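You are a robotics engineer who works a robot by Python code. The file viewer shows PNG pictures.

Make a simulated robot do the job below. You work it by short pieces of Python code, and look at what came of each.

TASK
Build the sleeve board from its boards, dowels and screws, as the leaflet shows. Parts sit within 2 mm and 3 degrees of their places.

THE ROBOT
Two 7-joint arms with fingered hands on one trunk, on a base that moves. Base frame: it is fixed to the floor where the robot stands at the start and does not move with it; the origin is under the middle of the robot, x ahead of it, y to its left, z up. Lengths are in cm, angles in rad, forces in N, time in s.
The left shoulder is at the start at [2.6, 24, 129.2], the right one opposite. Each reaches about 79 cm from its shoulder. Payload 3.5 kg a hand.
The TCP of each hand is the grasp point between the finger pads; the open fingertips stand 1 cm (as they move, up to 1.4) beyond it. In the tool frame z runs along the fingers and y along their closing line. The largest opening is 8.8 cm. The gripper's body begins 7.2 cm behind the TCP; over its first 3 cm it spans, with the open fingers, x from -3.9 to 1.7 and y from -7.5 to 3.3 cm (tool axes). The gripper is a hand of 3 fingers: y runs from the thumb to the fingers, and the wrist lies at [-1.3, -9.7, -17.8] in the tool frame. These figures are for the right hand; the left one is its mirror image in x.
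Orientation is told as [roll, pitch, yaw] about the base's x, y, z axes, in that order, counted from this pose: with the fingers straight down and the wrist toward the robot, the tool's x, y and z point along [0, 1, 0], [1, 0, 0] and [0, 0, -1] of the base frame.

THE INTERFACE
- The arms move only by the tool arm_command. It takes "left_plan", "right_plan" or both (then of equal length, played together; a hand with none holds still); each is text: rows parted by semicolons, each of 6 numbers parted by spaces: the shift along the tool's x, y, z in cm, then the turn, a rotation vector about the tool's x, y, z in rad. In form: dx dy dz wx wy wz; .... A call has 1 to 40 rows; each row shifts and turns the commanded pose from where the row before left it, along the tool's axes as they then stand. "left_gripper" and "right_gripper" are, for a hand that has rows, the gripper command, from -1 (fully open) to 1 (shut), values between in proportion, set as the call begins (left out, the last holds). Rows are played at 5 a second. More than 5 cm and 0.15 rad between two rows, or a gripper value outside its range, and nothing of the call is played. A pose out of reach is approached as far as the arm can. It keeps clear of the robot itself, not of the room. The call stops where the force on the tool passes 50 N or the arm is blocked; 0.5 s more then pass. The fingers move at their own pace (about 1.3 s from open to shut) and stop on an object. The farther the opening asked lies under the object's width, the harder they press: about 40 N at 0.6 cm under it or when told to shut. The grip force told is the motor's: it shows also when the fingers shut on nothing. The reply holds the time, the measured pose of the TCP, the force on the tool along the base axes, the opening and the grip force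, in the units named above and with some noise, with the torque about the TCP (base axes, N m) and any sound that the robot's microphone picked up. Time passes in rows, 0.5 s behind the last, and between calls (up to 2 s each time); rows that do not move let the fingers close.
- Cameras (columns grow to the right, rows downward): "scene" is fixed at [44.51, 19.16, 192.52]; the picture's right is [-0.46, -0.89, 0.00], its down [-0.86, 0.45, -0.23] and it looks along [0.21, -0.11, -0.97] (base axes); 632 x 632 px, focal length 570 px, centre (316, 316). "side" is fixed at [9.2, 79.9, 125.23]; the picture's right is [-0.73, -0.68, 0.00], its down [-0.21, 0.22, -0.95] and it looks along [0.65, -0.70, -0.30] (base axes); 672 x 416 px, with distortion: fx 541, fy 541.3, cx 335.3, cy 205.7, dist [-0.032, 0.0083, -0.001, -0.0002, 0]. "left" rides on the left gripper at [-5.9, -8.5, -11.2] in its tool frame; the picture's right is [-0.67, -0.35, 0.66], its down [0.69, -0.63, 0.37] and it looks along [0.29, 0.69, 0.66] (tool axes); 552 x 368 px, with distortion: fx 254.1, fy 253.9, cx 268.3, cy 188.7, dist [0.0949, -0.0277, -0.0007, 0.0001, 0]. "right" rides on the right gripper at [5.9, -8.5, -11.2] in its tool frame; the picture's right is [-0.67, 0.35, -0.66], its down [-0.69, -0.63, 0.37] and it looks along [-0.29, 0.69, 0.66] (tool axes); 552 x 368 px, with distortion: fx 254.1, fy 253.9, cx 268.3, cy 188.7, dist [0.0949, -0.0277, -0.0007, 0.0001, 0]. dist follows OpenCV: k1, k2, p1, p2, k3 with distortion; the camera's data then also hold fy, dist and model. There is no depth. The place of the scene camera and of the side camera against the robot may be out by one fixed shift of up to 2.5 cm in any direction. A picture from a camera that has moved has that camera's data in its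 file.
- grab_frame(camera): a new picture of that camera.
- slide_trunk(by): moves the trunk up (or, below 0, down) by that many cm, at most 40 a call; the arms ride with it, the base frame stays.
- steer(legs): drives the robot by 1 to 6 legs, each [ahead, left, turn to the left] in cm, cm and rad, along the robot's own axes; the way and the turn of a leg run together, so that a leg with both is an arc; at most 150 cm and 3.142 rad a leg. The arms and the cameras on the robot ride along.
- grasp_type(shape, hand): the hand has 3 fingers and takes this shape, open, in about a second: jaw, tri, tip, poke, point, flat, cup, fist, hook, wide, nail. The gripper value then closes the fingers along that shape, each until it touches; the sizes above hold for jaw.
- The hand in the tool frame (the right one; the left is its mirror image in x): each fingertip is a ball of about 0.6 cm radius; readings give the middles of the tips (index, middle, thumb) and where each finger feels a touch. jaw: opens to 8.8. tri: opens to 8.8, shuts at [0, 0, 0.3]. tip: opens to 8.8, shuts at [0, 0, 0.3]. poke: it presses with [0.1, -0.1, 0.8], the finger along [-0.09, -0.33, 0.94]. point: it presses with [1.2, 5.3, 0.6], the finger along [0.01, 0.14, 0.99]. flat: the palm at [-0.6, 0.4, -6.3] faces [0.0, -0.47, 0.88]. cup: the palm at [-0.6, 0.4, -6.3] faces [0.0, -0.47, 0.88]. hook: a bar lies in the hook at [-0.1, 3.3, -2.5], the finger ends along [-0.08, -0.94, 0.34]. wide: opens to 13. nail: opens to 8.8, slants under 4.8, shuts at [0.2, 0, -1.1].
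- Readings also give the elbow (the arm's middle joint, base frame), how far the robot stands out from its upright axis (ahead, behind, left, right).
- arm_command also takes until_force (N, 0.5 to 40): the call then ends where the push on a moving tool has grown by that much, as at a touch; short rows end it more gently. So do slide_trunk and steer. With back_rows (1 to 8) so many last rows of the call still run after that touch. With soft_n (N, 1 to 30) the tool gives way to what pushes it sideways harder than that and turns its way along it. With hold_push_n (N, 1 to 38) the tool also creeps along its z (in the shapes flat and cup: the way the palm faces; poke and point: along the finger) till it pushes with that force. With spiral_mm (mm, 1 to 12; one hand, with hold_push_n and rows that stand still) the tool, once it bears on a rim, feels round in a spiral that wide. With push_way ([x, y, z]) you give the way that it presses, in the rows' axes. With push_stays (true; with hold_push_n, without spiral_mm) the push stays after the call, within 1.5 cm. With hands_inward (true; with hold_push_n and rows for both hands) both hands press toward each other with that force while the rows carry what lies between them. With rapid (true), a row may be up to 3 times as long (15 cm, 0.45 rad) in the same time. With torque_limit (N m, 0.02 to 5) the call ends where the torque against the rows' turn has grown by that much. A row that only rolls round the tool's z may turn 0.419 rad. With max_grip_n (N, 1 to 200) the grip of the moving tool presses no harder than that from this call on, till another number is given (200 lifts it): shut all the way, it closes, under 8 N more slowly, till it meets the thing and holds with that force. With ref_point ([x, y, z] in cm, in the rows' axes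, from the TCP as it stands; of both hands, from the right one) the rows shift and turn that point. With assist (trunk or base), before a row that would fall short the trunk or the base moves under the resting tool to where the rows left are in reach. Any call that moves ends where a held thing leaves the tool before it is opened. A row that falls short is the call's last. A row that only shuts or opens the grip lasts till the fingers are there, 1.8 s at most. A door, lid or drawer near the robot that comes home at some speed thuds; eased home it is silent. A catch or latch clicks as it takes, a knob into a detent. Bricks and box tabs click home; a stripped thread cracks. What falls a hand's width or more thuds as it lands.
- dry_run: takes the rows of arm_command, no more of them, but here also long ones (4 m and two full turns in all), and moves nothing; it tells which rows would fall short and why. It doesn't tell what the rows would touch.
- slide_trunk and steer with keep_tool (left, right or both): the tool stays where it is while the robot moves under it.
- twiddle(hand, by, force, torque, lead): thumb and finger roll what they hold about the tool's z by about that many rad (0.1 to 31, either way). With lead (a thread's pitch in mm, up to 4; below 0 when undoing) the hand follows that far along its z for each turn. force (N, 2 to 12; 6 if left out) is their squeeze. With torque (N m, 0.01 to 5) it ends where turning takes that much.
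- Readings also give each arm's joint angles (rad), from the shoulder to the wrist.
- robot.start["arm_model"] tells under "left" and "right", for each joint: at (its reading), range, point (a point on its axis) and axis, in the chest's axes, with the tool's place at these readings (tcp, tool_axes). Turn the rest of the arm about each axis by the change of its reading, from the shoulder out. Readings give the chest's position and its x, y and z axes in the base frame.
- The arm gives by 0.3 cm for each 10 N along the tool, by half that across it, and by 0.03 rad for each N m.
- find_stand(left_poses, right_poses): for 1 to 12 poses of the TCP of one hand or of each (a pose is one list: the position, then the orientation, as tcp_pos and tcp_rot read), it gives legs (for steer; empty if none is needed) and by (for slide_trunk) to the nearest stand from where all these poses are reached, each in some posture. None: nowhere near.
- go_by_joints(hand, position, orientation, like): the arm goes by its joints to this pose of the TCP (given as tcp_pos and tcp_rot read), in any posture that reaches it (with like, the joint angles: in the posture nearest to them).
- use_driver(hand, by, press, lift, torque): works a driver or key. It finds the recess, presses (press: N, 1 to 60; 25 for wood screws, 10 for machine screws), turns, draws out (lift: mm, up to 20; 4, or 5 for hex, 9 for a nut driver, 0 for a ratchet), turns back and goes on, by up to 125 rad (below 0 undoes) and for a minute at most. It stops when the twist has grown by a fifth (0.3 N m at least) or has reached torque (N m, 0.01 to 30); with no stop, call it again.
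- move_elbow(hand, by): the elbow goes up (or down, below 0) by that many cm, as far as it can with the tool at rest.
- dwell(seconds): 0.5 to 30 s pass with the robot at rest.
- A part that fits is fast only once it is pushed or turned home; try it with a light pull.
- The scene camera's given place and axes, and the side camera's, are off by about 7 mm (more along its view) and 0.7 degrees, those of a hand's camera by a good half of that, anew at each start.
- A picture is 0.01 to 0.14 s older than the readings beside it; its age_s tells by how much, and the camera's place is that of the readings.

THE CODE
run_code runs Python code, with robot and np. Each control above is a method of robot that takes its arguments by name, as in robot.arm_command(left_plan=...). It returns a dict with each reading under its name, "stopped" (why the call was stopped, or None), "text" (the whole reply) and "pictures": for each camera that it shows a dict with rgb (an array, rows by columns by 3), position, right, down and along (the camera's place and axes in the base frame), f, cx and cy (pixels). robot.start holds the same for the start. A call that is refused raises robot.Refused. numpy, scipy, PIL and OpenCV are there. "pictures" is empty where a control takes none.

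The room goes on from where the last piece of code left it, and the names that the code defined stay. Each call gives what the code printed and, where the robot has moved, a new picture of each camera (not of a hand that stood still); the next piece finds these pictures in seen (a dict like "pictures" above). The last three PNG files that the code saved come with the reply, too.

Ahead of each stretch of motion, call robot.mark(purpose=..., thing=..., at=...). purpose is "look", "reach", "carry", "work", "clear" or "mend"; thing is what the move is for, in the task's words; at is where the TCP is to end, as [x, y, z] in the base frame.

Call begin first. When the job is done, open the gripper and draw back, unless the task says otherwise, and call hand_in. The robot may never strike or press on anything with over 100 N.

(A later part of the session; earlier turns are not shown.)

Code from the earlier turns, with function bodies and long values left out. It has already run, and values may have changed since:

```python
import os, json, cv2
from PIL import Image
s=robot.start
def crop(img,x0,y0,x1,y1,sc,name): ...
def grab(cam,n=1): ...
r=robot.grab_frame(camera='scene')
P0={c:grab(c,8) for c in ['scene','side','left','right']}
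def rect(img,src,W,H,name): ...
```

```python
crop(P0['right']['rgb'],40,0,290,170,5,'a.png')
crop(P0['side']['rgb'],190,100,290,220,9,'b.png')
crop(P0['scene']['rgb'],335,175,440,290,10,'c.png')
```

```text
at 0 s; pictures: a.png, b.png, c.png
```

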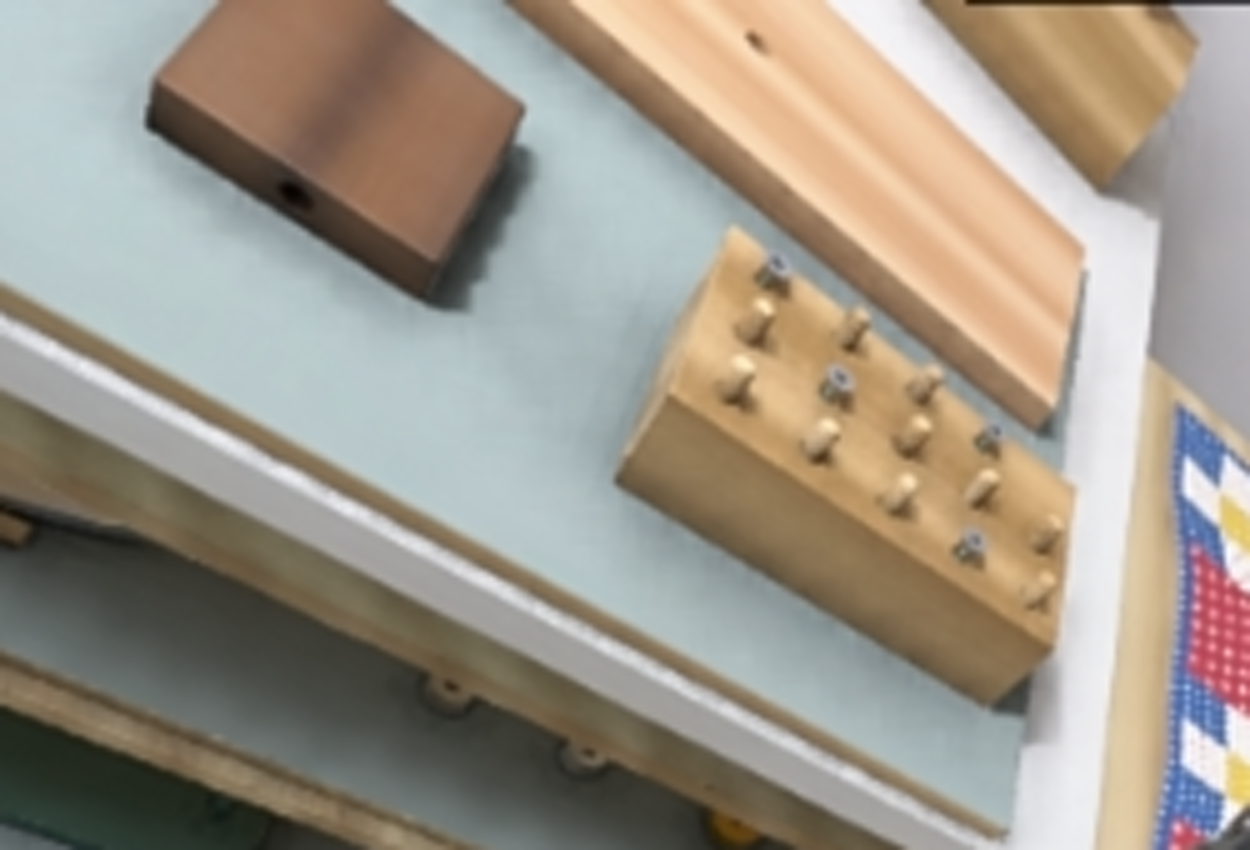

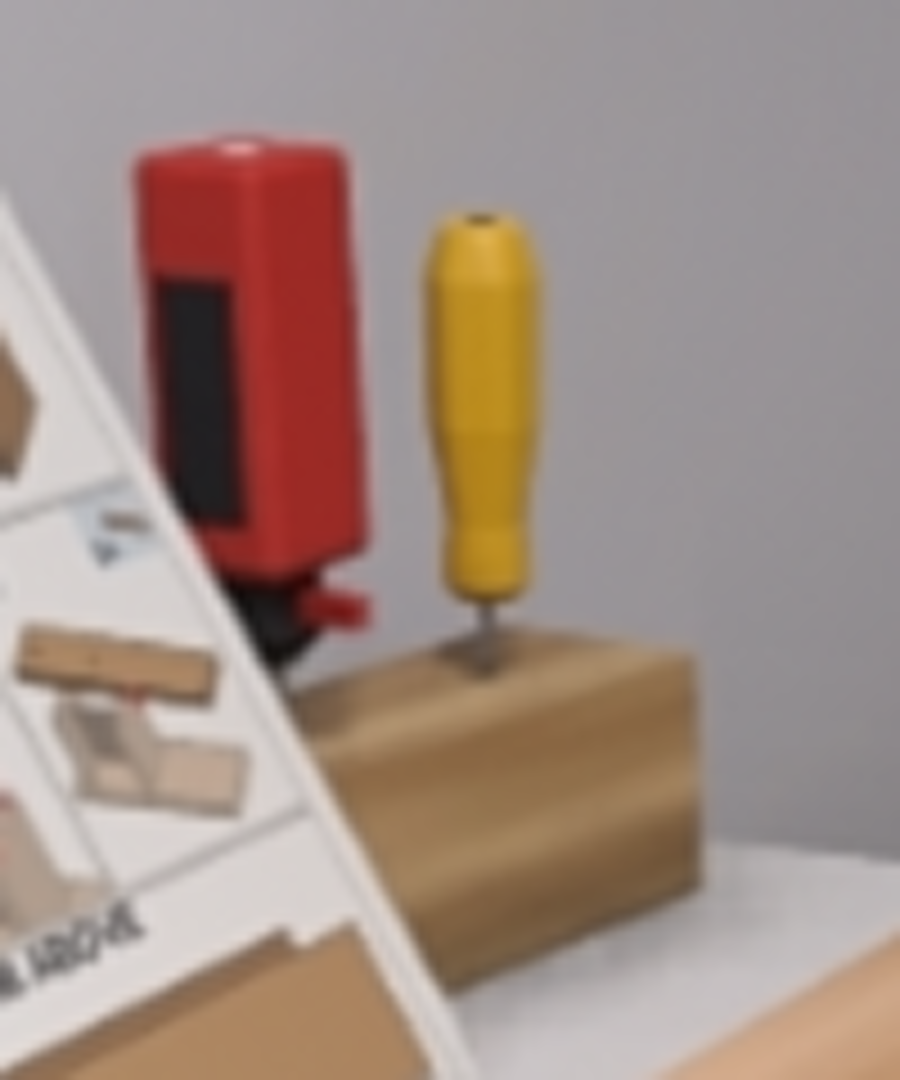

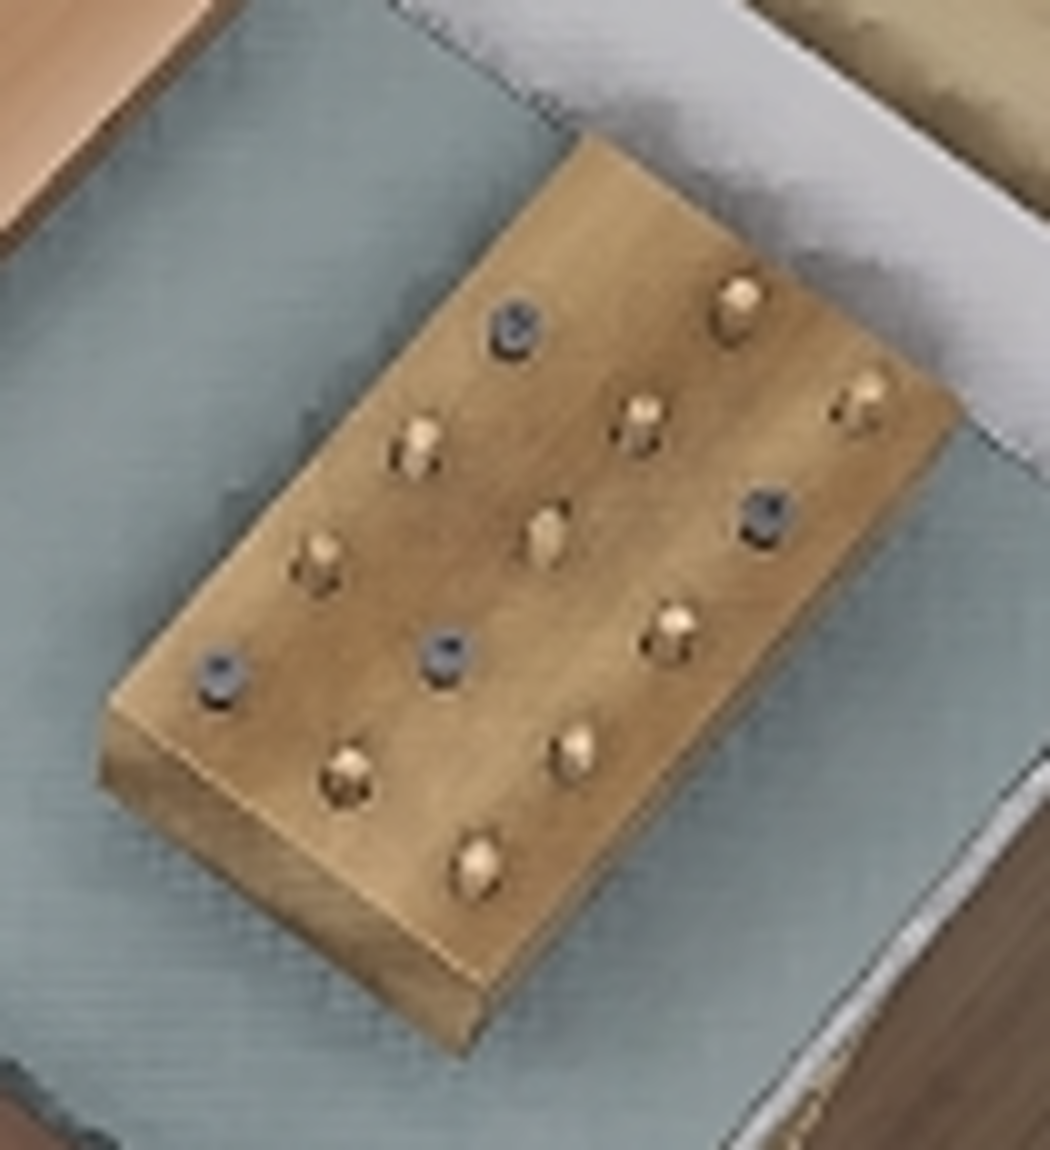

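```python
from scipy.spatial.transform import Rotation as Rot
from scipy.optimize import least_squares
np.set_printoptions(precision=3,suppress=True,linewidth=160)
def camR(p):
    R=np.array([p['right'],p['down'],p['along']],float).T
    u,_,vt=np.linalg.svd(R); return u@vt
def mkcam(p,d=None):
    R=camR(p); t=np.array(p['position'],float)
    if d is not None:
        t=t+R@d[:3]; R=R@Rot.from_rotvec(d[3:6]).as_matrix()
    return dict(R=R,t=t,fx=p['f'],fy=p.get('fy',p['f']),cx=p['cx'],cy=p['cy'],k=np.array(p.get('dist',np.zeros(5)),float),rgb=p['rgb'])
def proj(c,X):
    X=np.atleast_2d(np.array(X,float)); Y=(X-c['t'])@c['R']
    x=Y[:,0]/Y[:,2]; y=Y[:,1]/Y[:,2]; k=c['k']; r2=x*x+y*y
    f=1+k[0]*r2+k[1]*r2*r2+k[4]*r2**3
    xd=x*f+2*k[2]*x*y+k[3]*(r2+2*x*x); yd=y*f+k[2]*(r2+2*y*y)+2*k[3]*x*y
    return np.stack([c['fx']*xd+c['cx'],c['fy']*yd+c['cy']],1)
def ray(c,uv):
    K=np.array([[c['fx'],0,c['cx']],[0,c['fy'],c['cy']],[0,0,1]])
    n=cv2.undistortPointsIter(np.array(uv,float).reshape(-1,1,2),K,c['k'],None,None,(3,50,1e-9)).reshape(-1,2)
    d=np.c_[n,np.ones(len(n))]@c['R'].T
    return d/np.linalg.norm(d,axis=1,keepdims=True)
def onz(c,uv,z):
    d=ray(c,uv); return c['t']+d*((z-c['t'][2])/d[:,2])[:,None]
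def tri(lst):
    A=np.zeros((3,3));b=np.zeros(3)
    for c,uv in lst:
        d=ray(c,uv)[0]; M=np.eye(3)-np.outer(d,d); A+=M;b+=M@c['t']
    return np.linalg.solve(A,b)
def U(x0,y0,sc): return lambda x,y:(x0+x/sc,y0+y/sc)
sa=U(80,250,4); sc_=U(180,20,4); sb=U(335,175,10); sd=U(220,170,5); lf=U(200,0,4); rt=U(40,0,5)
obs={
'T0':{'scene':sa(613,99),'side':sd(268,367),'left':lf(291,476)},
'T1':{'scene':sa(768,231),'side':sd(515,402),'left':lf(424,501)},
'T2':{'scene':sa(230,827),'side':(208.5,354)},
'T3':{'scene':sa(72,680),'side':(143.5,338)},
'Th0':{'scene':sa(648,210),'side':sd(356,412),'left':lf(321,539)},
'Th1':{'scene':sa(490,381),'side':sd(208,530)},
'A0':{'scene':sa(651,415),'side':sd(445,524),'left':lf(333,703)},
'A1':{'scene':sa(828,335),'side':sd(640,446),'left':lf(480,562)},
'A2':{'scene':sa(916,527),'side':sd(856,534),'left':lf(615,708)},
'A3':{'scene':sa(739,611),'side':sd(665,620),'left':lf(428,853)},
'B0':{'scene':sa(328,782),'side':sd(105,849)},
'B1':{'scene':sa(511,685),'side':sd(360,722),'left':lf(236,986)},
'B2':{'scene':sa(608,884),'side':sd(629,853)},
'B3':{'scene':sa(424,986),'side':sd(372,1003)},
'R0':{'scene':sa(849,183),'side':sd(591,370),'left':lf(484,423)},
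'R1':{'scene':sa(939,74),'side':sd(650,311),'left':lf(553,287)},
'R2':{'scene':sa(1082,186),'side':sd(866,336),'left':lf(735,279),'right':rt(437,264)},
'R3':{'scene':sa(992,295),'side':sd(822,398),'left':lf(650,438),'right':rt(156,80)},
'F0':{'scene':sc_(121,869),'side':sd(108,316),'left':lf(236,421)},
'F1':{'scene':sc_(524,450),'side':sd(432,122),'right':rt(1085,248)},
'F2':{'scene':sc_(720,602),'side':sd(677,152),'right':rt(1052,405)},
'F3':{'scene':sc_(317,1037),'side':sd(405,358),'left':lf(372,443)},
'Fh0':{'scene':sc_(257,910),'side':sd(287,311),'left':lf(317,383)},
'Fh1':{'scene':sc_(406,753),'side':sd(405,231),'left':lf(414,206),'right':rt(757,42)},
'K0':{'scene':sb(108,705),'side':sd(752,201),'left':lf(646,97),'right':rt(733,226)},
'K1':{'scene':sb(590,130),'right':rt(1076,487)},
'K2':{'scene':sb(965,405),'side':sd(1035,125),'right':rt(1052,648)},
'K3':{'scene':sb(485,990),'side':sd(965,228),'left':lf(866,51),'right':rt(672,388)},
'K0b':{'scene':sb(98,778),'side':sd(750,302),'left':lf(688,177)},
'K3b':{'scene':sb(462,1060),'side':sd(963,328),'left':lf(897,145),'right':rt(615,480)},
}
obs['R1']['right']=rt(524,106)
C0={k:mkcam(v) for k,v in P0.items()}
names=list(obs); cams=['scene','side','left','right']
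X0=np.array([tri([(C0[c],uv) for c,uv in obs[n].items()]) for n in names])
def res(x):
    D=x[:24].reshape(4,6); sh=x[24:27]; X=x[27:].reshape(-1,3)
    C={c:mkcam(P0[c],D[i]) for i,c in enumerate(cams)}
    C['scene']['t']=C['scene']['t']+sh; C['side']['t']=C['side']['t']+sh
    r=[]
    for n,Xi in zip(names,X):
        for c,uv in obs[n].items(): r+=list((proj(C[c],Xi)[0]-uv)/0.5)
    for i in range(4):
        s_=1 if i<2 else .55
        r+=list(D[i,:3]/(.5*s_))+list(D[i,3:]/(.008*s_))
    r+=list(sh/1.2)
    for g in [[n for n in names if n[0] in 'TABRF'],['K0','K1','K2','K3']]:
        pass
    for g in 'TABRF':
        z=np.array([X[i,2] for i,n in enumerate(names) if n[0]==g]); r+=list((z-z.mean())/.03)
    z=np.array([X[i,2] for i,n in enumerate(names) if n[0] in 'TABRF']); r+=list((z-z.mean())/.2)
    return np.array(r)
sol=least_squares(res,np.r_[np.zeros(27),X0.ravel()],loss='soft_l1')
print(sol.x[:24].reshape(4,6),sol.x[24:27],np.sqrt(np.mean(sol.fun**2)))
XX=dict(zip(names,sol.x[27:].reshape(-1,3)))
for n in names: print(n,XX[n],X0[names.index(n)])
for g in 'TABRFK':
    print(g,[round(np.linalg.norm(XX[g+str(i)]-XX[g+str((i+1)%4)]),2) for i in range(4)])
print(np.linalg.norm(XX['Th0']-XX['Th1']),np.linalg.norm(XX['Fh0']-XX['Fh1']))
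```

```text
[[-0.208 -0.232 -0.117  0.001 -0.008  0.002]
 [ 0.387  0.069 -0.038  0.005 -0.004 -0.001]
 [-0.052 -0.197  0.002  0.001  0.002  0.005]
 [-0.254  0.051 -0.028 -0.    -0.    -0.003]] [-0.092 -0.5    0.709] 0.5886732163289652
T0 [82.21 18.06 88.96] [81.984 18.274 88.272]
T1 [72.876 14.282 88.959] [72.776 14.385 88.075]
T2 [59.535 47.9   88.956] [59.286 48.089 87.834]
T3 [68.761 51.611 88.957] [68.464 51.822 87.868]
Th0 [76.436 18.919 88.965] [76.232 19.13  88.287]
Th1 [72.436 29.02  88.964] [72.195 29.17  87.804]
A0 [67.46  23.179 88.892] [67.349 23.384 88.093]
A1 [67.045 14.142 88.899] [66.944 14.289 88.118]
A2 [57.071 14.637 88.887] [57.077 14.645 87.76 ]
A3 [57.564 23.481 88.894] [57.473 23.67  88.018]
B0 [59.28  43.175 88.945] [59.035 43.366 87.842]
B1 [59.402 34.163 88.945] [59.221 34.412 88.178]
B2 [49.463 34.017 88.937] [49.292 34.116 87.71 ]
B3 [49.354 43.02  88.944] [49.143 43.185 87.821]
R0 [73.208  9.864 88.948] [73.13  10.    88.121]
R1 [76.004  3.586 88.956] [76.035  3.673 88.446]
R2 [67.861  0.13  88.949] [67.943  0.188 88.347]
R3 [65.093  6.42  88.955] [65.165  6.517 88.38 ]
F0 [91.161 18.687 88.915] [90.959 18.865 88.055]
F1 [102.136  -9.416  88.919] [102.097  -9.466  88.144]
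F2 [ 89.996 -14.014  88.919] [ 90.02  -14.095  88.088]
F3 [79.035 13.972 88.923] [78.886 14.126 88.134]
Fh0 [86.228 13.691 88.933] [85.917 13.935 88.367]
Fh1 [90.166  3.605 88.936] [90.057  3.72  88.576]
K0 [76.467 -3.348 91.775] [76.515 -3.287 91.248]
K1 [ 82.47  -17.182  91.768] [ 81.286 -17.112  92.688]
K2 [ 74.159 -20.667  91.723] [ 74.197 -20.77   90.975]
K3 [68.258 -6.786 91.761] [68.351 -6.786 91.162]
K0b [76.583 -3.435 87.211] [76.513 -3.367 86.408]
K3b [68.218 -6.836 87.35 ] [68.309 -6.846 86.723]
T [np.float64(10.07), np.float64(36.17), np.float64(9.94), np.float64(36.15)]
A [np.float64(9.05), np.float64(9.99), np.float64(8.86), np.float64(9.9)]
B [np.float64(9.01), np.float64(9.94), np.float64(9.0), np.float64(9.93)]
R [np.float64(6.87), np.float64(8.85), np.float64(6.87), np.float64(8.82)]
F [np.float64(30.17), np.float64(12.98), np.float64(30.06), np.float64(13.01)]
K [np.float64(15.08), np.float64(9.01), np.float64(15.08), np.float64(8.9)]
10.864267276132937 10.827759738450805
at 0 s; pictures: none, as the robot has not moved
```

```python
DC={c:sol.x[:24].reshape(4,6)[i].copy() for i,c in enumerate(cams)}
sh=sol.x[24:27]
for c in ['scene','side']: DC[c][:3]+=camR(P0[c]).T@sh
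C={c:mkcam(P0[c],DC[c]) for c in cams}
zm=87.15
print('mat',onz(C['scene'],[(63,398),(309,128),(452,232),(213,532)],zm))
print('mat side',onz(C['side'],[(84,345),(449,215),(346,413)],zm))
print('table edge',onz(C['scene'],[(466,218),(130,632),(250,62),(215,531)],zm-.7))
# drivers
print('red top',tri([(C['scene'],sc_(50,150)),(C['side'],(190+238/9,100+148/9))]))
print('yel top',tri([(C['scene'],sc_(225,88)),(C['side'],(190+481/9,100+219/9))]))
print('yel hole',tri([(C['scene'],sc_(247,266)),(C['side'],(190+485/9,100+672/9))]))
print('stand corner',tri([(C['scene'],sc_(375,252)),(C['side'],(190+693/9,100+655/9))]))
print('stand corner b',tri([(C['scene'],sc_(383,330)),(C['side'],(190+702/9,100+885/9))]))
print('leaflet',tri([(C['scene'],(135,70)),(C['side'],(180.5,102.5))]),tri([(C['scene'],(228,196)),(C['side'],(247,229))]),tri([(C['scene'],(82,352)),(C['side'],(107,316))]))
print('table2',tri([(C['scene'],(297,91)),(C['side'],(297,195))]), tri([(C['scene'],(558,124)),(C['side'],(547,205))]),tri([(C['scene'],(493,220)),(C['side'],(470,229))]))
def topview(c,z,x0,x1,y0,y1,sc,name,grid=10,th=0,org=(0,0)):
    H=int((x1-x0)*sc);W=int((y1-y0)*sc)
    xs=x1-(np.arange(H)+.5)/sc; ys=y1-(np.arange(W)+.5)/sc
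    Xg,Yg=np.meshgrid(xs,ys,indexing='ij')
    X=np.stack([org[0]+np.cos(th)*Xg.ravel()-np.sin(th)*Yg.ravel(),org[1]+np.sin(th)*Xg.ravel()+np.cos(th)*Yg.ravel(),np.full(H*W,z)],1)
    uv=(proj(c,X)-.5).reshape(H,W,2).astype(np.float32)
    o=cv2.remap(c['rgb'],uv[...,0],uv[...,1],cv2.INTER_CUBIC)
    if grid:
        for x in np.arange(np.ceil(x0/grid)*grid,x1,grid):
            r_=int((x1-x)*sc); o[r_:r_+1,::3]=(255,0,0); cv2.putText(o,'%g'%x,(2,r_-2),0,.45,(255,0,0),1)
        for y in np.arange(np.ceil(y0/grid)*grid,y1,grid):
            c_=int((y1-y)*sc); o[::3,c_:c_+1]=(255,0,0); cv2.putText(o,'%g'%y,(c_+2,12),0,.45,(255,0,0),1)
    if name: Image.fromarray(o).save(name)
    return o
topview(C['scene'],zm,-10,140,-80,90,7,'a.png');
```

```text
mat [[ 75.986  56.43   87.15 ]
 [104.31   -9.893  87.15 ]
 [ 70.539 -24.282  87.15 ]
 [ 41.789  41.713  87.15 ]]
mat side [[ 75.708  56.628  87.15 ]
 [ 70.245 -24.     87.15 ]
 [ 41.487  42.75   87.15 ]]
table edge [[ 71.975 -28.589  86.45 ]
 [ 33.798  61.275  86.45 ]
 [124.875  -6.185  86.45 ]
 [ 41.757  41.479  86.45 ]]
red top [113.789   7.362 108.577]
yel top [115.383  -1.353 105.629]
yel hole [115.495  -0.712  93.123]
stand corner [113.526  -6.725  92.822]
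stand corner b [113.672  -6.75   86.007]
leaflet [112.638  17.131 112.688] [98.911 11.587 86.004] [82.742 50.31  86.265]
table2 [112.084 -13.014  86.417] [ 73.06  -62.033  82.393] [ 70.715 -35.854  80.517]
at 0 s; pictures: a.png
```

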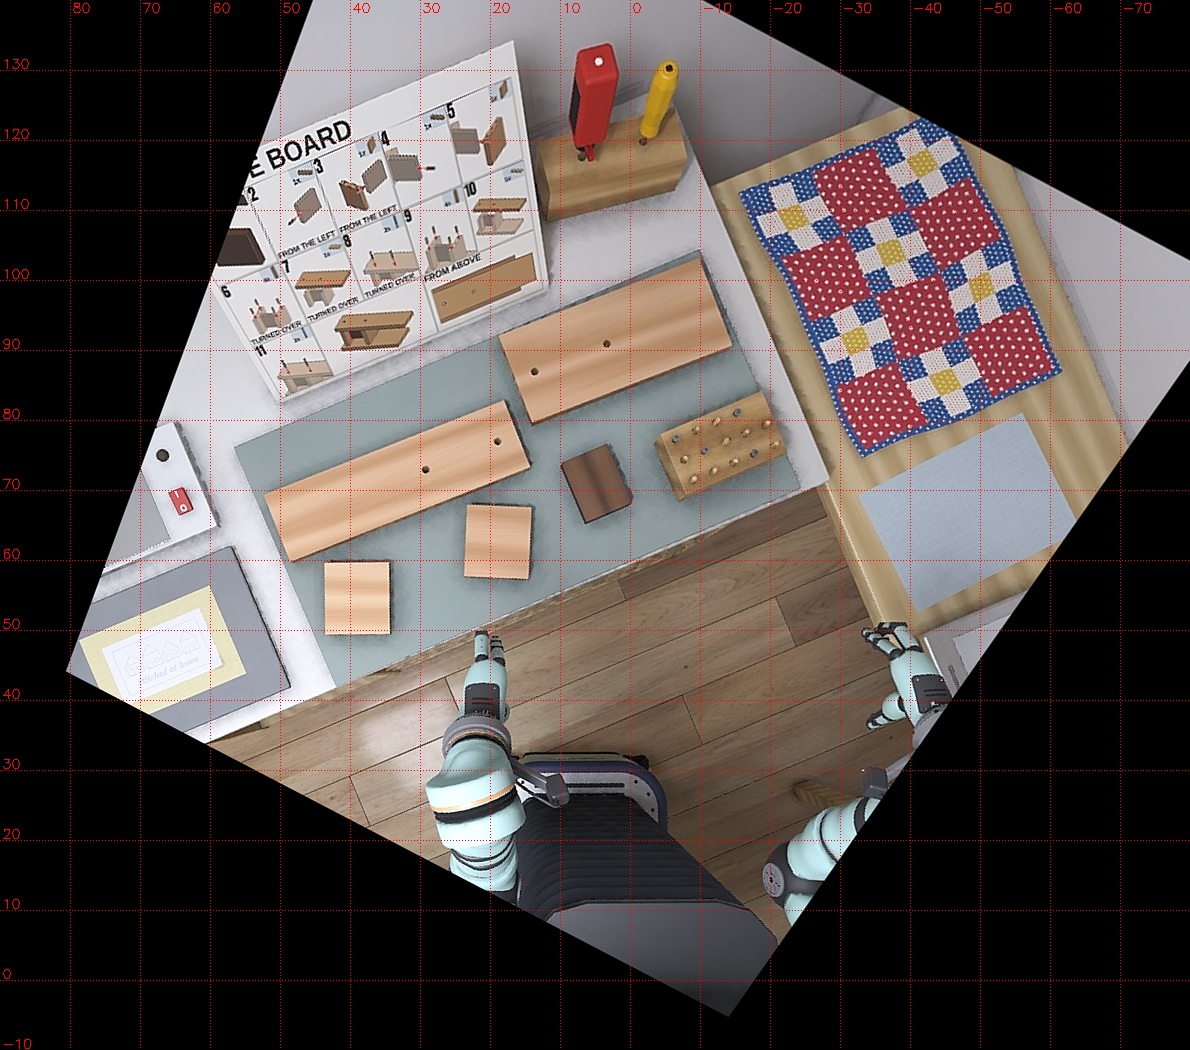

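```python
TH=0.402; ORG=np.array([56.2,8.7,0]); RT=Rot.from_euler('z',TH).as_matrix()
def W(u,v,z): return ORG+RT@np.array([u,v,z],float)
def toT(X): return (np.array(X,float)-ORG)@RT
R0=np.array([[0,1,0],[1,0,0],[0,0,-1]],float).T
def rpy2R(r): return Rot.from_euler('xyz',r).as_matrix()@R0
def R2rpy(R): return Rot.from_matrix(R@R0.T).as_euler('xyz')
AM=robot.start['arm_model']
def orth(M):
    u,_,vt=np.linalg.svd(np.array(M,float)); return u@vt
def rodr(a,t):
    K=np.array([[0,-a[2],a[1]],[a[2],0,-a[0]],[-a[1],a[0],0]]); return np.eye(3)+np.sin(t)*K+(1-np.cos(t))*K@K
AMn={h:dict(at=np.array(AM[h]['at']),p=np.array(AM[h]['point']),a=np.array(AM[h]['axis'])/np.linalg.norm(AM[h]['axis'],axis=1,keepdims=True),tcp=np.array(AM[h]['tcp']),R=orth(np.array(AM[h]['tool_axes']).T),rng=np.array(AM[h]['range'])) for h in AM}
def fk(h,q,full=False):
    m=AMn[h]; R=np.eye(3); t=np.zeros(3); ps=[];ax=[]
    for i in range(7):
        ps.append(R@m['p'][i]+t); ax.append(R@m['a'][i])
        Ri=rodr(m['a'][i],q[i]-m['at'][i]); t=R@(m['p'][i]-Ri@m['p'][i])+t; R=R@Ri
    p=R@m['tcp']+t; Rt=R@m['R']
    return (p,Rt,np.array(ps),np.array(ax)) if full else (p,Rt)
S=robot.start
cp=np.array(S['chest position']); cR=orth(np.array(S['chest axes']).T)
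for h in ['left','right']:
    p,R,ps,ax=fk(h,S[h+'_joint angles'],True); print(cp+cR@p,R2rpy(cR@R),S[h+'_tcp_pos'])
    print((ps-p)@R); print(ax@R)
    print(np.linalg.norm(np.diff(ps,axis=0),axis=1))
for n in names: print(n,toT(XX[n]))
def pose(u,v,z,rpy=(0,0,0)): return list(W(u,v,z))+list(R2rpy(RT@rpy2R(rpy)))
for ps_ in [[pose(52.5,-23.7,104)],[pose(52.5,-23.7,104),pose(52.5,-23.7,114)],[pose(12,-26,92),pose(10,0,90)]]:
    r=robot.find_stand(right_poses=ps_); print(r['text'])
r=robot.find_stand(left_poses=[pose(52.5,-23.7,104)]); print(r['text'])
```

```text
[ 42.28   19.393 110.163] [-0.001  0.     0.001] [42.56, 19.34, 109.92]
[[ -2.074 -40.599 -18.893]
 [  4.595 -39.647 -19.099]
 [  3.598 -35.879 -10.952]
 [  1.072 -24.491   6.839]
 [  0.885 -17.994  -0.212]
 [  1.266  -9.687 -17.782]
 [  1.264  -6.374 -13.39 ]]
[[-0.955 -0.008  0.297]
 [-0.141  0.892 -0.429]
 [ 0.111 -0.417 -0.902]
 [-0.992 -0.107 -0.072]
 [-0.02  -0.427  0.904]
 [-0.273 -0.957  0.095]
 [ 0.    -0.602 -0.799]]
[ 6.74   9.031 21.274  9.589 19.439  5.502]
[ 42.902 -22.79  111.093] [-0.    -0.002  0.001] [43.11, -22.84, 110.96]
[[  5.512 -41.176 -18.054]
 [ -1.139 -40.105 -18.312]
 [  0.806 -35.997 -10.508]
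 [  4.997 -23.826   6.429]
 [  3.173 -17.51   -0.546]
 [ -1.267  -9.682 -17.783]
 [ -1.265  -6.377 -13.393]]
[[-0.955  0.007 -0.295]
 [-0.157 -0.857  0.491]
 [ 0.215  0.455  0.864]
 [-0.969 -0.008  0.246]
 [-0.228  0.402 -0.887]
 [-0.456  0.889 -0.043]
 [ 0.     0.602  0.799]]
[ 6.742  9.031 21.273  9.585 19.445  5.494]
T0 [27.598 -1.563 88.96 ]
T1 [17.531 -1.387 88.959]
T2 [18.407 34.771 88.956]
T3 [28.349 34.575 88.957]
Th0 [22.621  1.487 88.965]
Th1 [22.892 12.348 88.964]
A0 [16.028  8.919 88.892]
A1 [12.11   0.765 88.899]
A2 [ 3.124  5.123 88.887]
A3 [ 7.038 13.069 88.894]
B0 [16.323 30.522 88.945]
B1 [12.909 22.18  88.945]
B2 [ 3.706 25.935 88.937]
B3 [ 7.128 34.263 88.944]
R0 [16.108 -5.583 88.948]
R1 [ 16.224 -12.455  88.956]
R2 [  7.378 -12.45   88.949]
R3 [ 7.292 -5.578 88.955]
F0 [36.081 -4.488 88.915]
F1 [ 35.186 -34.645  88.919]
F2 [ 22.214 -34.126  88.919]
F3 [23.078 -4.082 88.923]
Fh0 [29.587 -7.155 88.933]
Fh1 [ 29.265 -17.978  88.936]
K0 [ 13.938 -19.017  91.775]
K1 [ 14.049 -34.097  91.768]
K2 [  5.037 -34.053  91.723]
K3 [  5.038 -18.969  91.761]
K0b [ 14.01  -19.143  87.211]
K3b [  4.981 -19.     87.35 ]
legs: [[30.0, -7.5, 0.0], [0.0, 0.0, 1.571]]
by: -10.0
legs: [[30.0, -7.5, 0.0], [0.0, 0.0, 1.571]]
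by: 0.0
legs: [[15.0, 0.0, 0.0]]
by: -20.0
legs: [[37.5, -15.0, 0.0], [0.0, 0.0, -1.047]]
by: 0.0
at 0 s; pictures: scene, side
```

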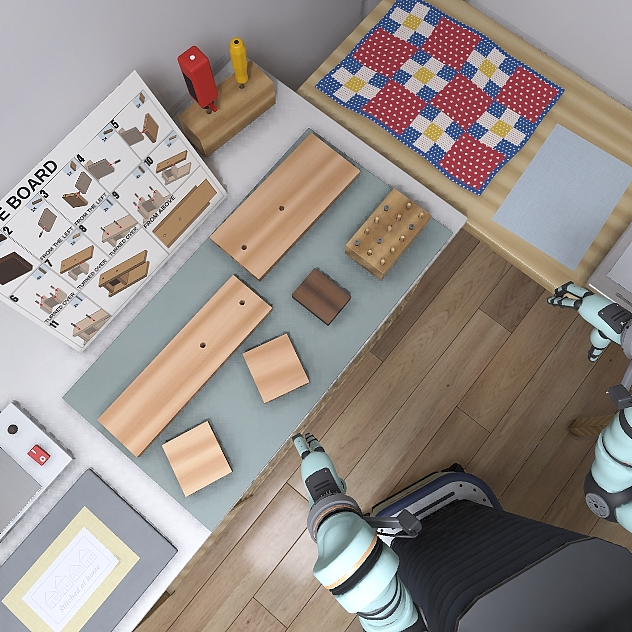

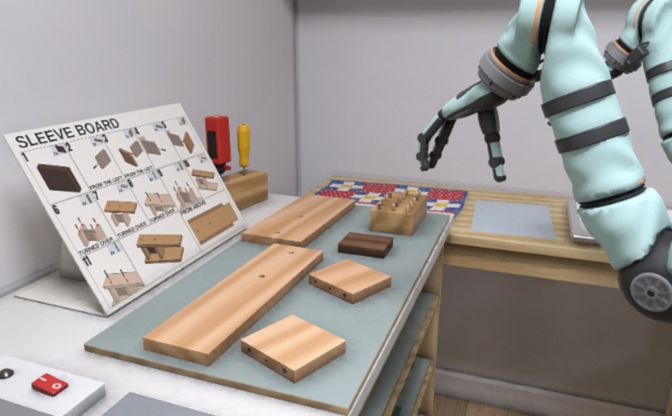

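```python
from scipy.ndimage import map_coordinates, gaussian_filter
import itertools, pickle
def Rz(a): return rodr([0,0,1],a)
def Rx(a): return rodr([1,0,0],a)
def Ry(a): return rodr([0,1,0],a)
def rv(w): return Rot.from_rotvec(w).as_matrix()
def lg(R): return Rot.from_matrix(R).as_rotvec()
def box(d,t,R): return dict(d=np.array(d,float),t=np.array(t,float),R=np.array(R,float))
EDG=[]
for ax_ in range(3):
    a_,b_=[i for i in range(3) if i!=ax_]
    for s1 in (-1,1):
        for s2 in (-1,1): EDG.append((ax_,a_,s1,b_,s2))
def occl(c,X,boxes,eps=.08):
    o=np.zeros(len(X),bool)
    for b in boxes:
        O=(c['t']-b['t'])@b['R']; D=(X-c['t'])@b['R']; h=b['d']/2-eps
        with np.errstate(divide='ignore',invalid='ignore'):
            t1=(-h-O)/D; t2=(h-O)/D
        tn=np.minimum(t1,t2).max(1); tf=np.maximum(t1,t2).min(1)
        o|=(tn<tf)&(tn<1)&(tf>0)
    return o
def edgepts(c,b,others=(),step=2.5,skip=None):
    out=[]; O=(c['t']-b['t'])@b['R']; H,Wd=c['rgb'].shape[:2]
    for ei,(ax_,a,s1,bb,s2) in enumerate(EDG):
        v1=s1*O[a]>b['d'][a]/2; v2=s2*O[bb]>b['d'][bb]/2
        if not(v1 or v2): continue
        e=np.zeros((2,3)); e[:,a]=s1*.5; e[:,bb]=s2*.5; e[:,ax_]=[-.5,.5]
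        E=b['t']+(e*b['d'])@b['R'].T
        if (((E-c['t'])@c['R'])[:,2]<1).all(): continue
        dist=np.linalg.norm(E.mean(0)-c['t']); L=b['d'][ax_]*c['fx']/dist
        n=int(np.clip(L/step,3,80)); l=np.repeat(e[:1],n,0); m=min(.3,3/L); l[:,ax_]=np.linspace(-.5+m,.5-m,n)
        X=b['t']+(l*b['d'])@b['R'].T; Y=(X-c['t'])@c['R']
        ok=(Y[:,2]>2)&(np.hypot(Y[:,0],Y[:,1])<1.45*Y[:,2])
        if not ok.any(): continue
        l=l[ok];X=X[ok]
        uv=proj(c,X); tg=proj(c,X+.02*b['R'][:,ax_])-uv; tg/=np.linalg.norm(tg,axis=1,keepdims=True)
        nr=np.c_[-tg[:,1],tg[:,0]]
        # distance to the parallel neighbour edges in the picture
        gap=np.full(len(X),99.)
        for vis,mv,sg in((v1,bb,s2),(v2,a,s1)):
            if vis:
                l2=l.copy(); l2[:,mv]=-sg*.5
                X2=b['t']+(l2*b['d'])@b['R'].T
                g=np.abs(((proj(c,X2)-uv)*nr).sum(1)); g[((X2-c['t'])@c['R'])[:,2]<2]=99
                gap=np.minimum(gap,g)
        ok=(uv[:,0]>4)&(uv[:,0]<Wd-4)&(uv[:,1]>4)&(uv[:,1]<H-4)&~occl(c,X,[o for o in others if o is not b])
        if 'mask' in c:
            ii=np.clip(uv.astype(int),0,[Wd-1,H-1]); ok&=~c['mask'][ii[:,1],ii[:,0]]
        if skip is not None: ok&=~skip(ei,l,X,uv)
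        if ok.any(): out.append((ei,l[ok],uv[ok],nr[ok],gap[ok],v1 and v2))
    return out
def measure(c,b,others=(),rng=2.5,thr=5,skip=None,mingap=3.0):
    if 'fimg' not in c: c['fimg']=gaussian_filter(c['rgb'].astype(np.float32),(.6,.6,0))
    Ls=[];Ms=[];Ns=[];Ws=[];Es=[]
    for ei,l,uv,nr,gap,inner in edgepts(c,b,others,skip=skip):
        s=np.arange(-rng-.5,rng+.51,.25); tg=np.c_[nr[:,1],-nr[:,0]]
        prof=0
        for o in(-1,0,1):
            P=uv[:,None,:]+nr[:,None,:]*s[None,:,None]+o*tg[:,None,:]-.5
            prof=prof+np.stack([map_coordinates(c['fimg'][...,k],[P[...,1],P[...,0]],order=1,mode='nearest') for k in range(3)],-1)/3
        g=np.linalg.norm(prof[:,4:]-prof[:,:-4],axis=2); sc=s[2:-2]
        for i in range(len(l)):
            if gap[i]<mingap: continue
            gi=g[i]*(np.abs(sc)<=max(gap[i]/2,1.5)); j=int(np.argmax(gi*np.exp(-.5*(sc/(1.2*rng))**2)))
            while 0<j<len(sc)-1 and (g[i,j+1]>g[i,j] or g[i,j-1]>g[i,j]): j+=1 if g[i,j+1]>g[i,j-1] else -1
            if j<1 or j>len(sc)-2 or g[i,j]<thr or abs(sc[j])>max(gap[i]/2,1.5): continue
            a0=max(j-3,0);a1=min(j+4,len(sc)); w=np.clip(g[i,a0:a1]-.7*g[i,j],0,None); off=(w*sc[a0:a1]).sum()/w.sum()
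            Ls.append(l[i]);Ms.append(uv[i]+off*nr[i]);Ns.append(nr[i]);Ws.append(min(1,g[i,j]/20));Es.append(ei)
    return dict(l=np.array(Ls).reshape(-1,3),m=np.array(Ms).reshape(-1,2),n=np.array(Ns).reshape(-1,2),w=np.array(Ws),e=np.array(Es))
def eres(c,b,M):
    if len(M['l'])==0: return np.zeros(0)
    return ((proj(c,b['t']+(M['l']*b['d'])@b['R'].T)-M['m'])*M['n']).sum(1)*M['w']
def overlay(c,boxes,name,roi=None,sc=3,pts=None,Ms=None,segs=None,gam=1):
    H,Wd=c['rgb'].shape[:2]; x0,y0,x1,y1=roi or (0,0,Wd,H)
    x0=max(0,int(x0));y0=max(0,int(y0));x1=min(Wd,int(x1));y1=min(H,int(y1))
    im=c['rgb'][y0:y1,x0:x1]
    if gam!=1: im=(255*(im/255.)**gam).astype(np.uint8)
    o=cv2.resize(im,None,fx=sc,fy=sc,interpolation=cv2.INTER_CUBIC)
    f=lambda p:(int(round((p[0]-x0)*sc-.5)),int(round((p[1]-y0)*sc-.5)))
    for b in boxes:
        for ei,l,uv,nr,gap,inner in edgepts(c,b,boxes,step=3):
            for p in uv: cv2.circle(o,f(p),1,(0,0,255),-1)
    for M in (Ms or []):
        for p in M['m']: cv2.circle(o,f(p),1,(0,255,0),-1)
    if pts is not None:
        pts=np.atleast_2d(pts)
        for p,zz in zip(proj(c,pts),((pts-c['t'])@c['R'])[:,2]):
            if zz>1 and abs(p).max()<5000: cv2.circle(o,f(p),1 if len(pts)>30 else 2,(255,0,0),-1)
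    if name: Image.fromarray(o).save(name)
    return o
def mkbox(g,d):
    P=np.array([XX[g+str(i)] for i in range(4)]); c=P.mean(0); c[2]-=d[2]/2
    e=[P[1]-P[0]+P[2]-P[3],P[3]-P[0]+P[2]-P[1]]
    e=min(e,key=lambda v:abs(np.linalg.norm(v)/2-d[0])); a=np.arctan2(e[1],e[0])
    if np.cos(a-TH-.3)<0: a+=np.pi
    return box(d,c,Rz(a))
B={'T':mkbox('T',[10,36,1.8]),'A':mkbox('A',[10,9,1.8]),'B':mkbox('B',[10,9,1.8]),'R':mkbox('R',[8.9,6.9,1.8]),'F':mkbox('F',[13,30,1.8]),'K':mkbox('K',[9,15,4.5])}
B['M']=box([36.6,72,.6],W(18.3,0,zm-.3),RT)
bn=list(B)
def unpack(x,B0):
    D=x[:24].reshape(4,6); out={}; z0=x[24]; th=x[25]
    for i,n in enumerate(bn):
        y=x[26+6*i:32+6*i]; b=B0[n]; d=b['d'].copy(); d[:2]=y[3:5]; d[2]=th if n in 'TABRF' else y[5]
        out[n]=box(d,[y[0],y[1],z0+d[2]/2*(-1 if n=='M' else 1)],Rz(y[2]))
    return {c:mkcam(P0[c],D[i]) for i,c in enumerate(cams)},out
x=np.r_[np.concatenate([DC[c] for c in cams]),zm,1.8,np.concatenate([[*B[n]['t'][:2],lg(B[n]['R'])[2],*B[n]['d']] for n in bn])]
xi=x.copy()
for it in range(4):
    C,B=unpack(x,B)
    MM={(c,n):measure(C[c],B[n],list(B.values()),rng=[3,2,1.5,1.5][it],skip=(lambda ei,l,X,uv:(l[:,2]<-.49)&(n!='M'))) for c in cams for n in bn}
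    def res(x):
        C_,B_=unpack(x,B); r=[eres(C_[c],B_[n],M)/.4 for (c,n),M in MM.items()]
        D=x[:24].reshape(4,6)
        for i in range(4): r+=[D[i,:3]/(1.3 if i<2 else .25)*3,D[i,3:]/(.008 if i<2 else .004)*3]
        r.append((x[26:]-xi[26:])/3)
        return np.concatenate(r)
    so=least_squares(res,x,loss='soft_l1',max_nfev=15); x=so.x
C,B=unpack(x,B); print(x[:24].reshape(4,6),x[24:26])
for n in bn: print(n,B[n]['d'],toT(B[n]['t']),lg(B[n]['R'])[2]-TH)
for c in cams: 
    r=np.concatenate([eres(C[c],B[n],MM[c,n]) for n in bn]); print(c,len(r),np.median(np.abs(r)))
overlay(C['scene'],list(B.values()),'a.png',(50,110,470,550),3);overlay(C['side'],list(B.values()),'b.png',(70,170,470,416),3);overlay(C['left'],list(B.values()),'c.png',(200,0,520,368),3);
```

```text
[[-0.26  -0.22  -0.696  0.003 -0.003  0.002]
 [ 0.741 -0.625 -0.112  0.005 -0.003 -0.003]
 [-0.028 -0.093 -0.     0.     0.004  0.004]
 [-0.285  0.037  0.006  0.    -0.    -0.007]] [86.938  1.941]
T [10.095 36.216  1.941] [22.938 16.686 87.908] -0.02643061589952017
A [10.113  9.031  1.941] [ 9.565  7.044 87.908] -0.44446456233871345
B [10.081  9.089  1.941] [ 9.968 28.292 87.908] -0.39355968813703035
R [9.028 6.979 1.941] [11.698 -8.951 87.908] 0.00035997751889399465
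F [13.12  30.248  1.941] [ 29.082 -19.248  87.908] -0.0342301280606645
K [ 9.048 15.136  4.795] [  9.433 -26.481  89.335] 0.002516279880127259
M [37.288 72.473  0.584] [18.463  0.081 86.646] 0.001462984428986569
scene 673 0.07705248409636975
side 942 0.08454496456292342
left 500 0.06945267513496446
right 262 0.08695158805702907
at 0 s; pictures: a.png, b.png, c.png
```

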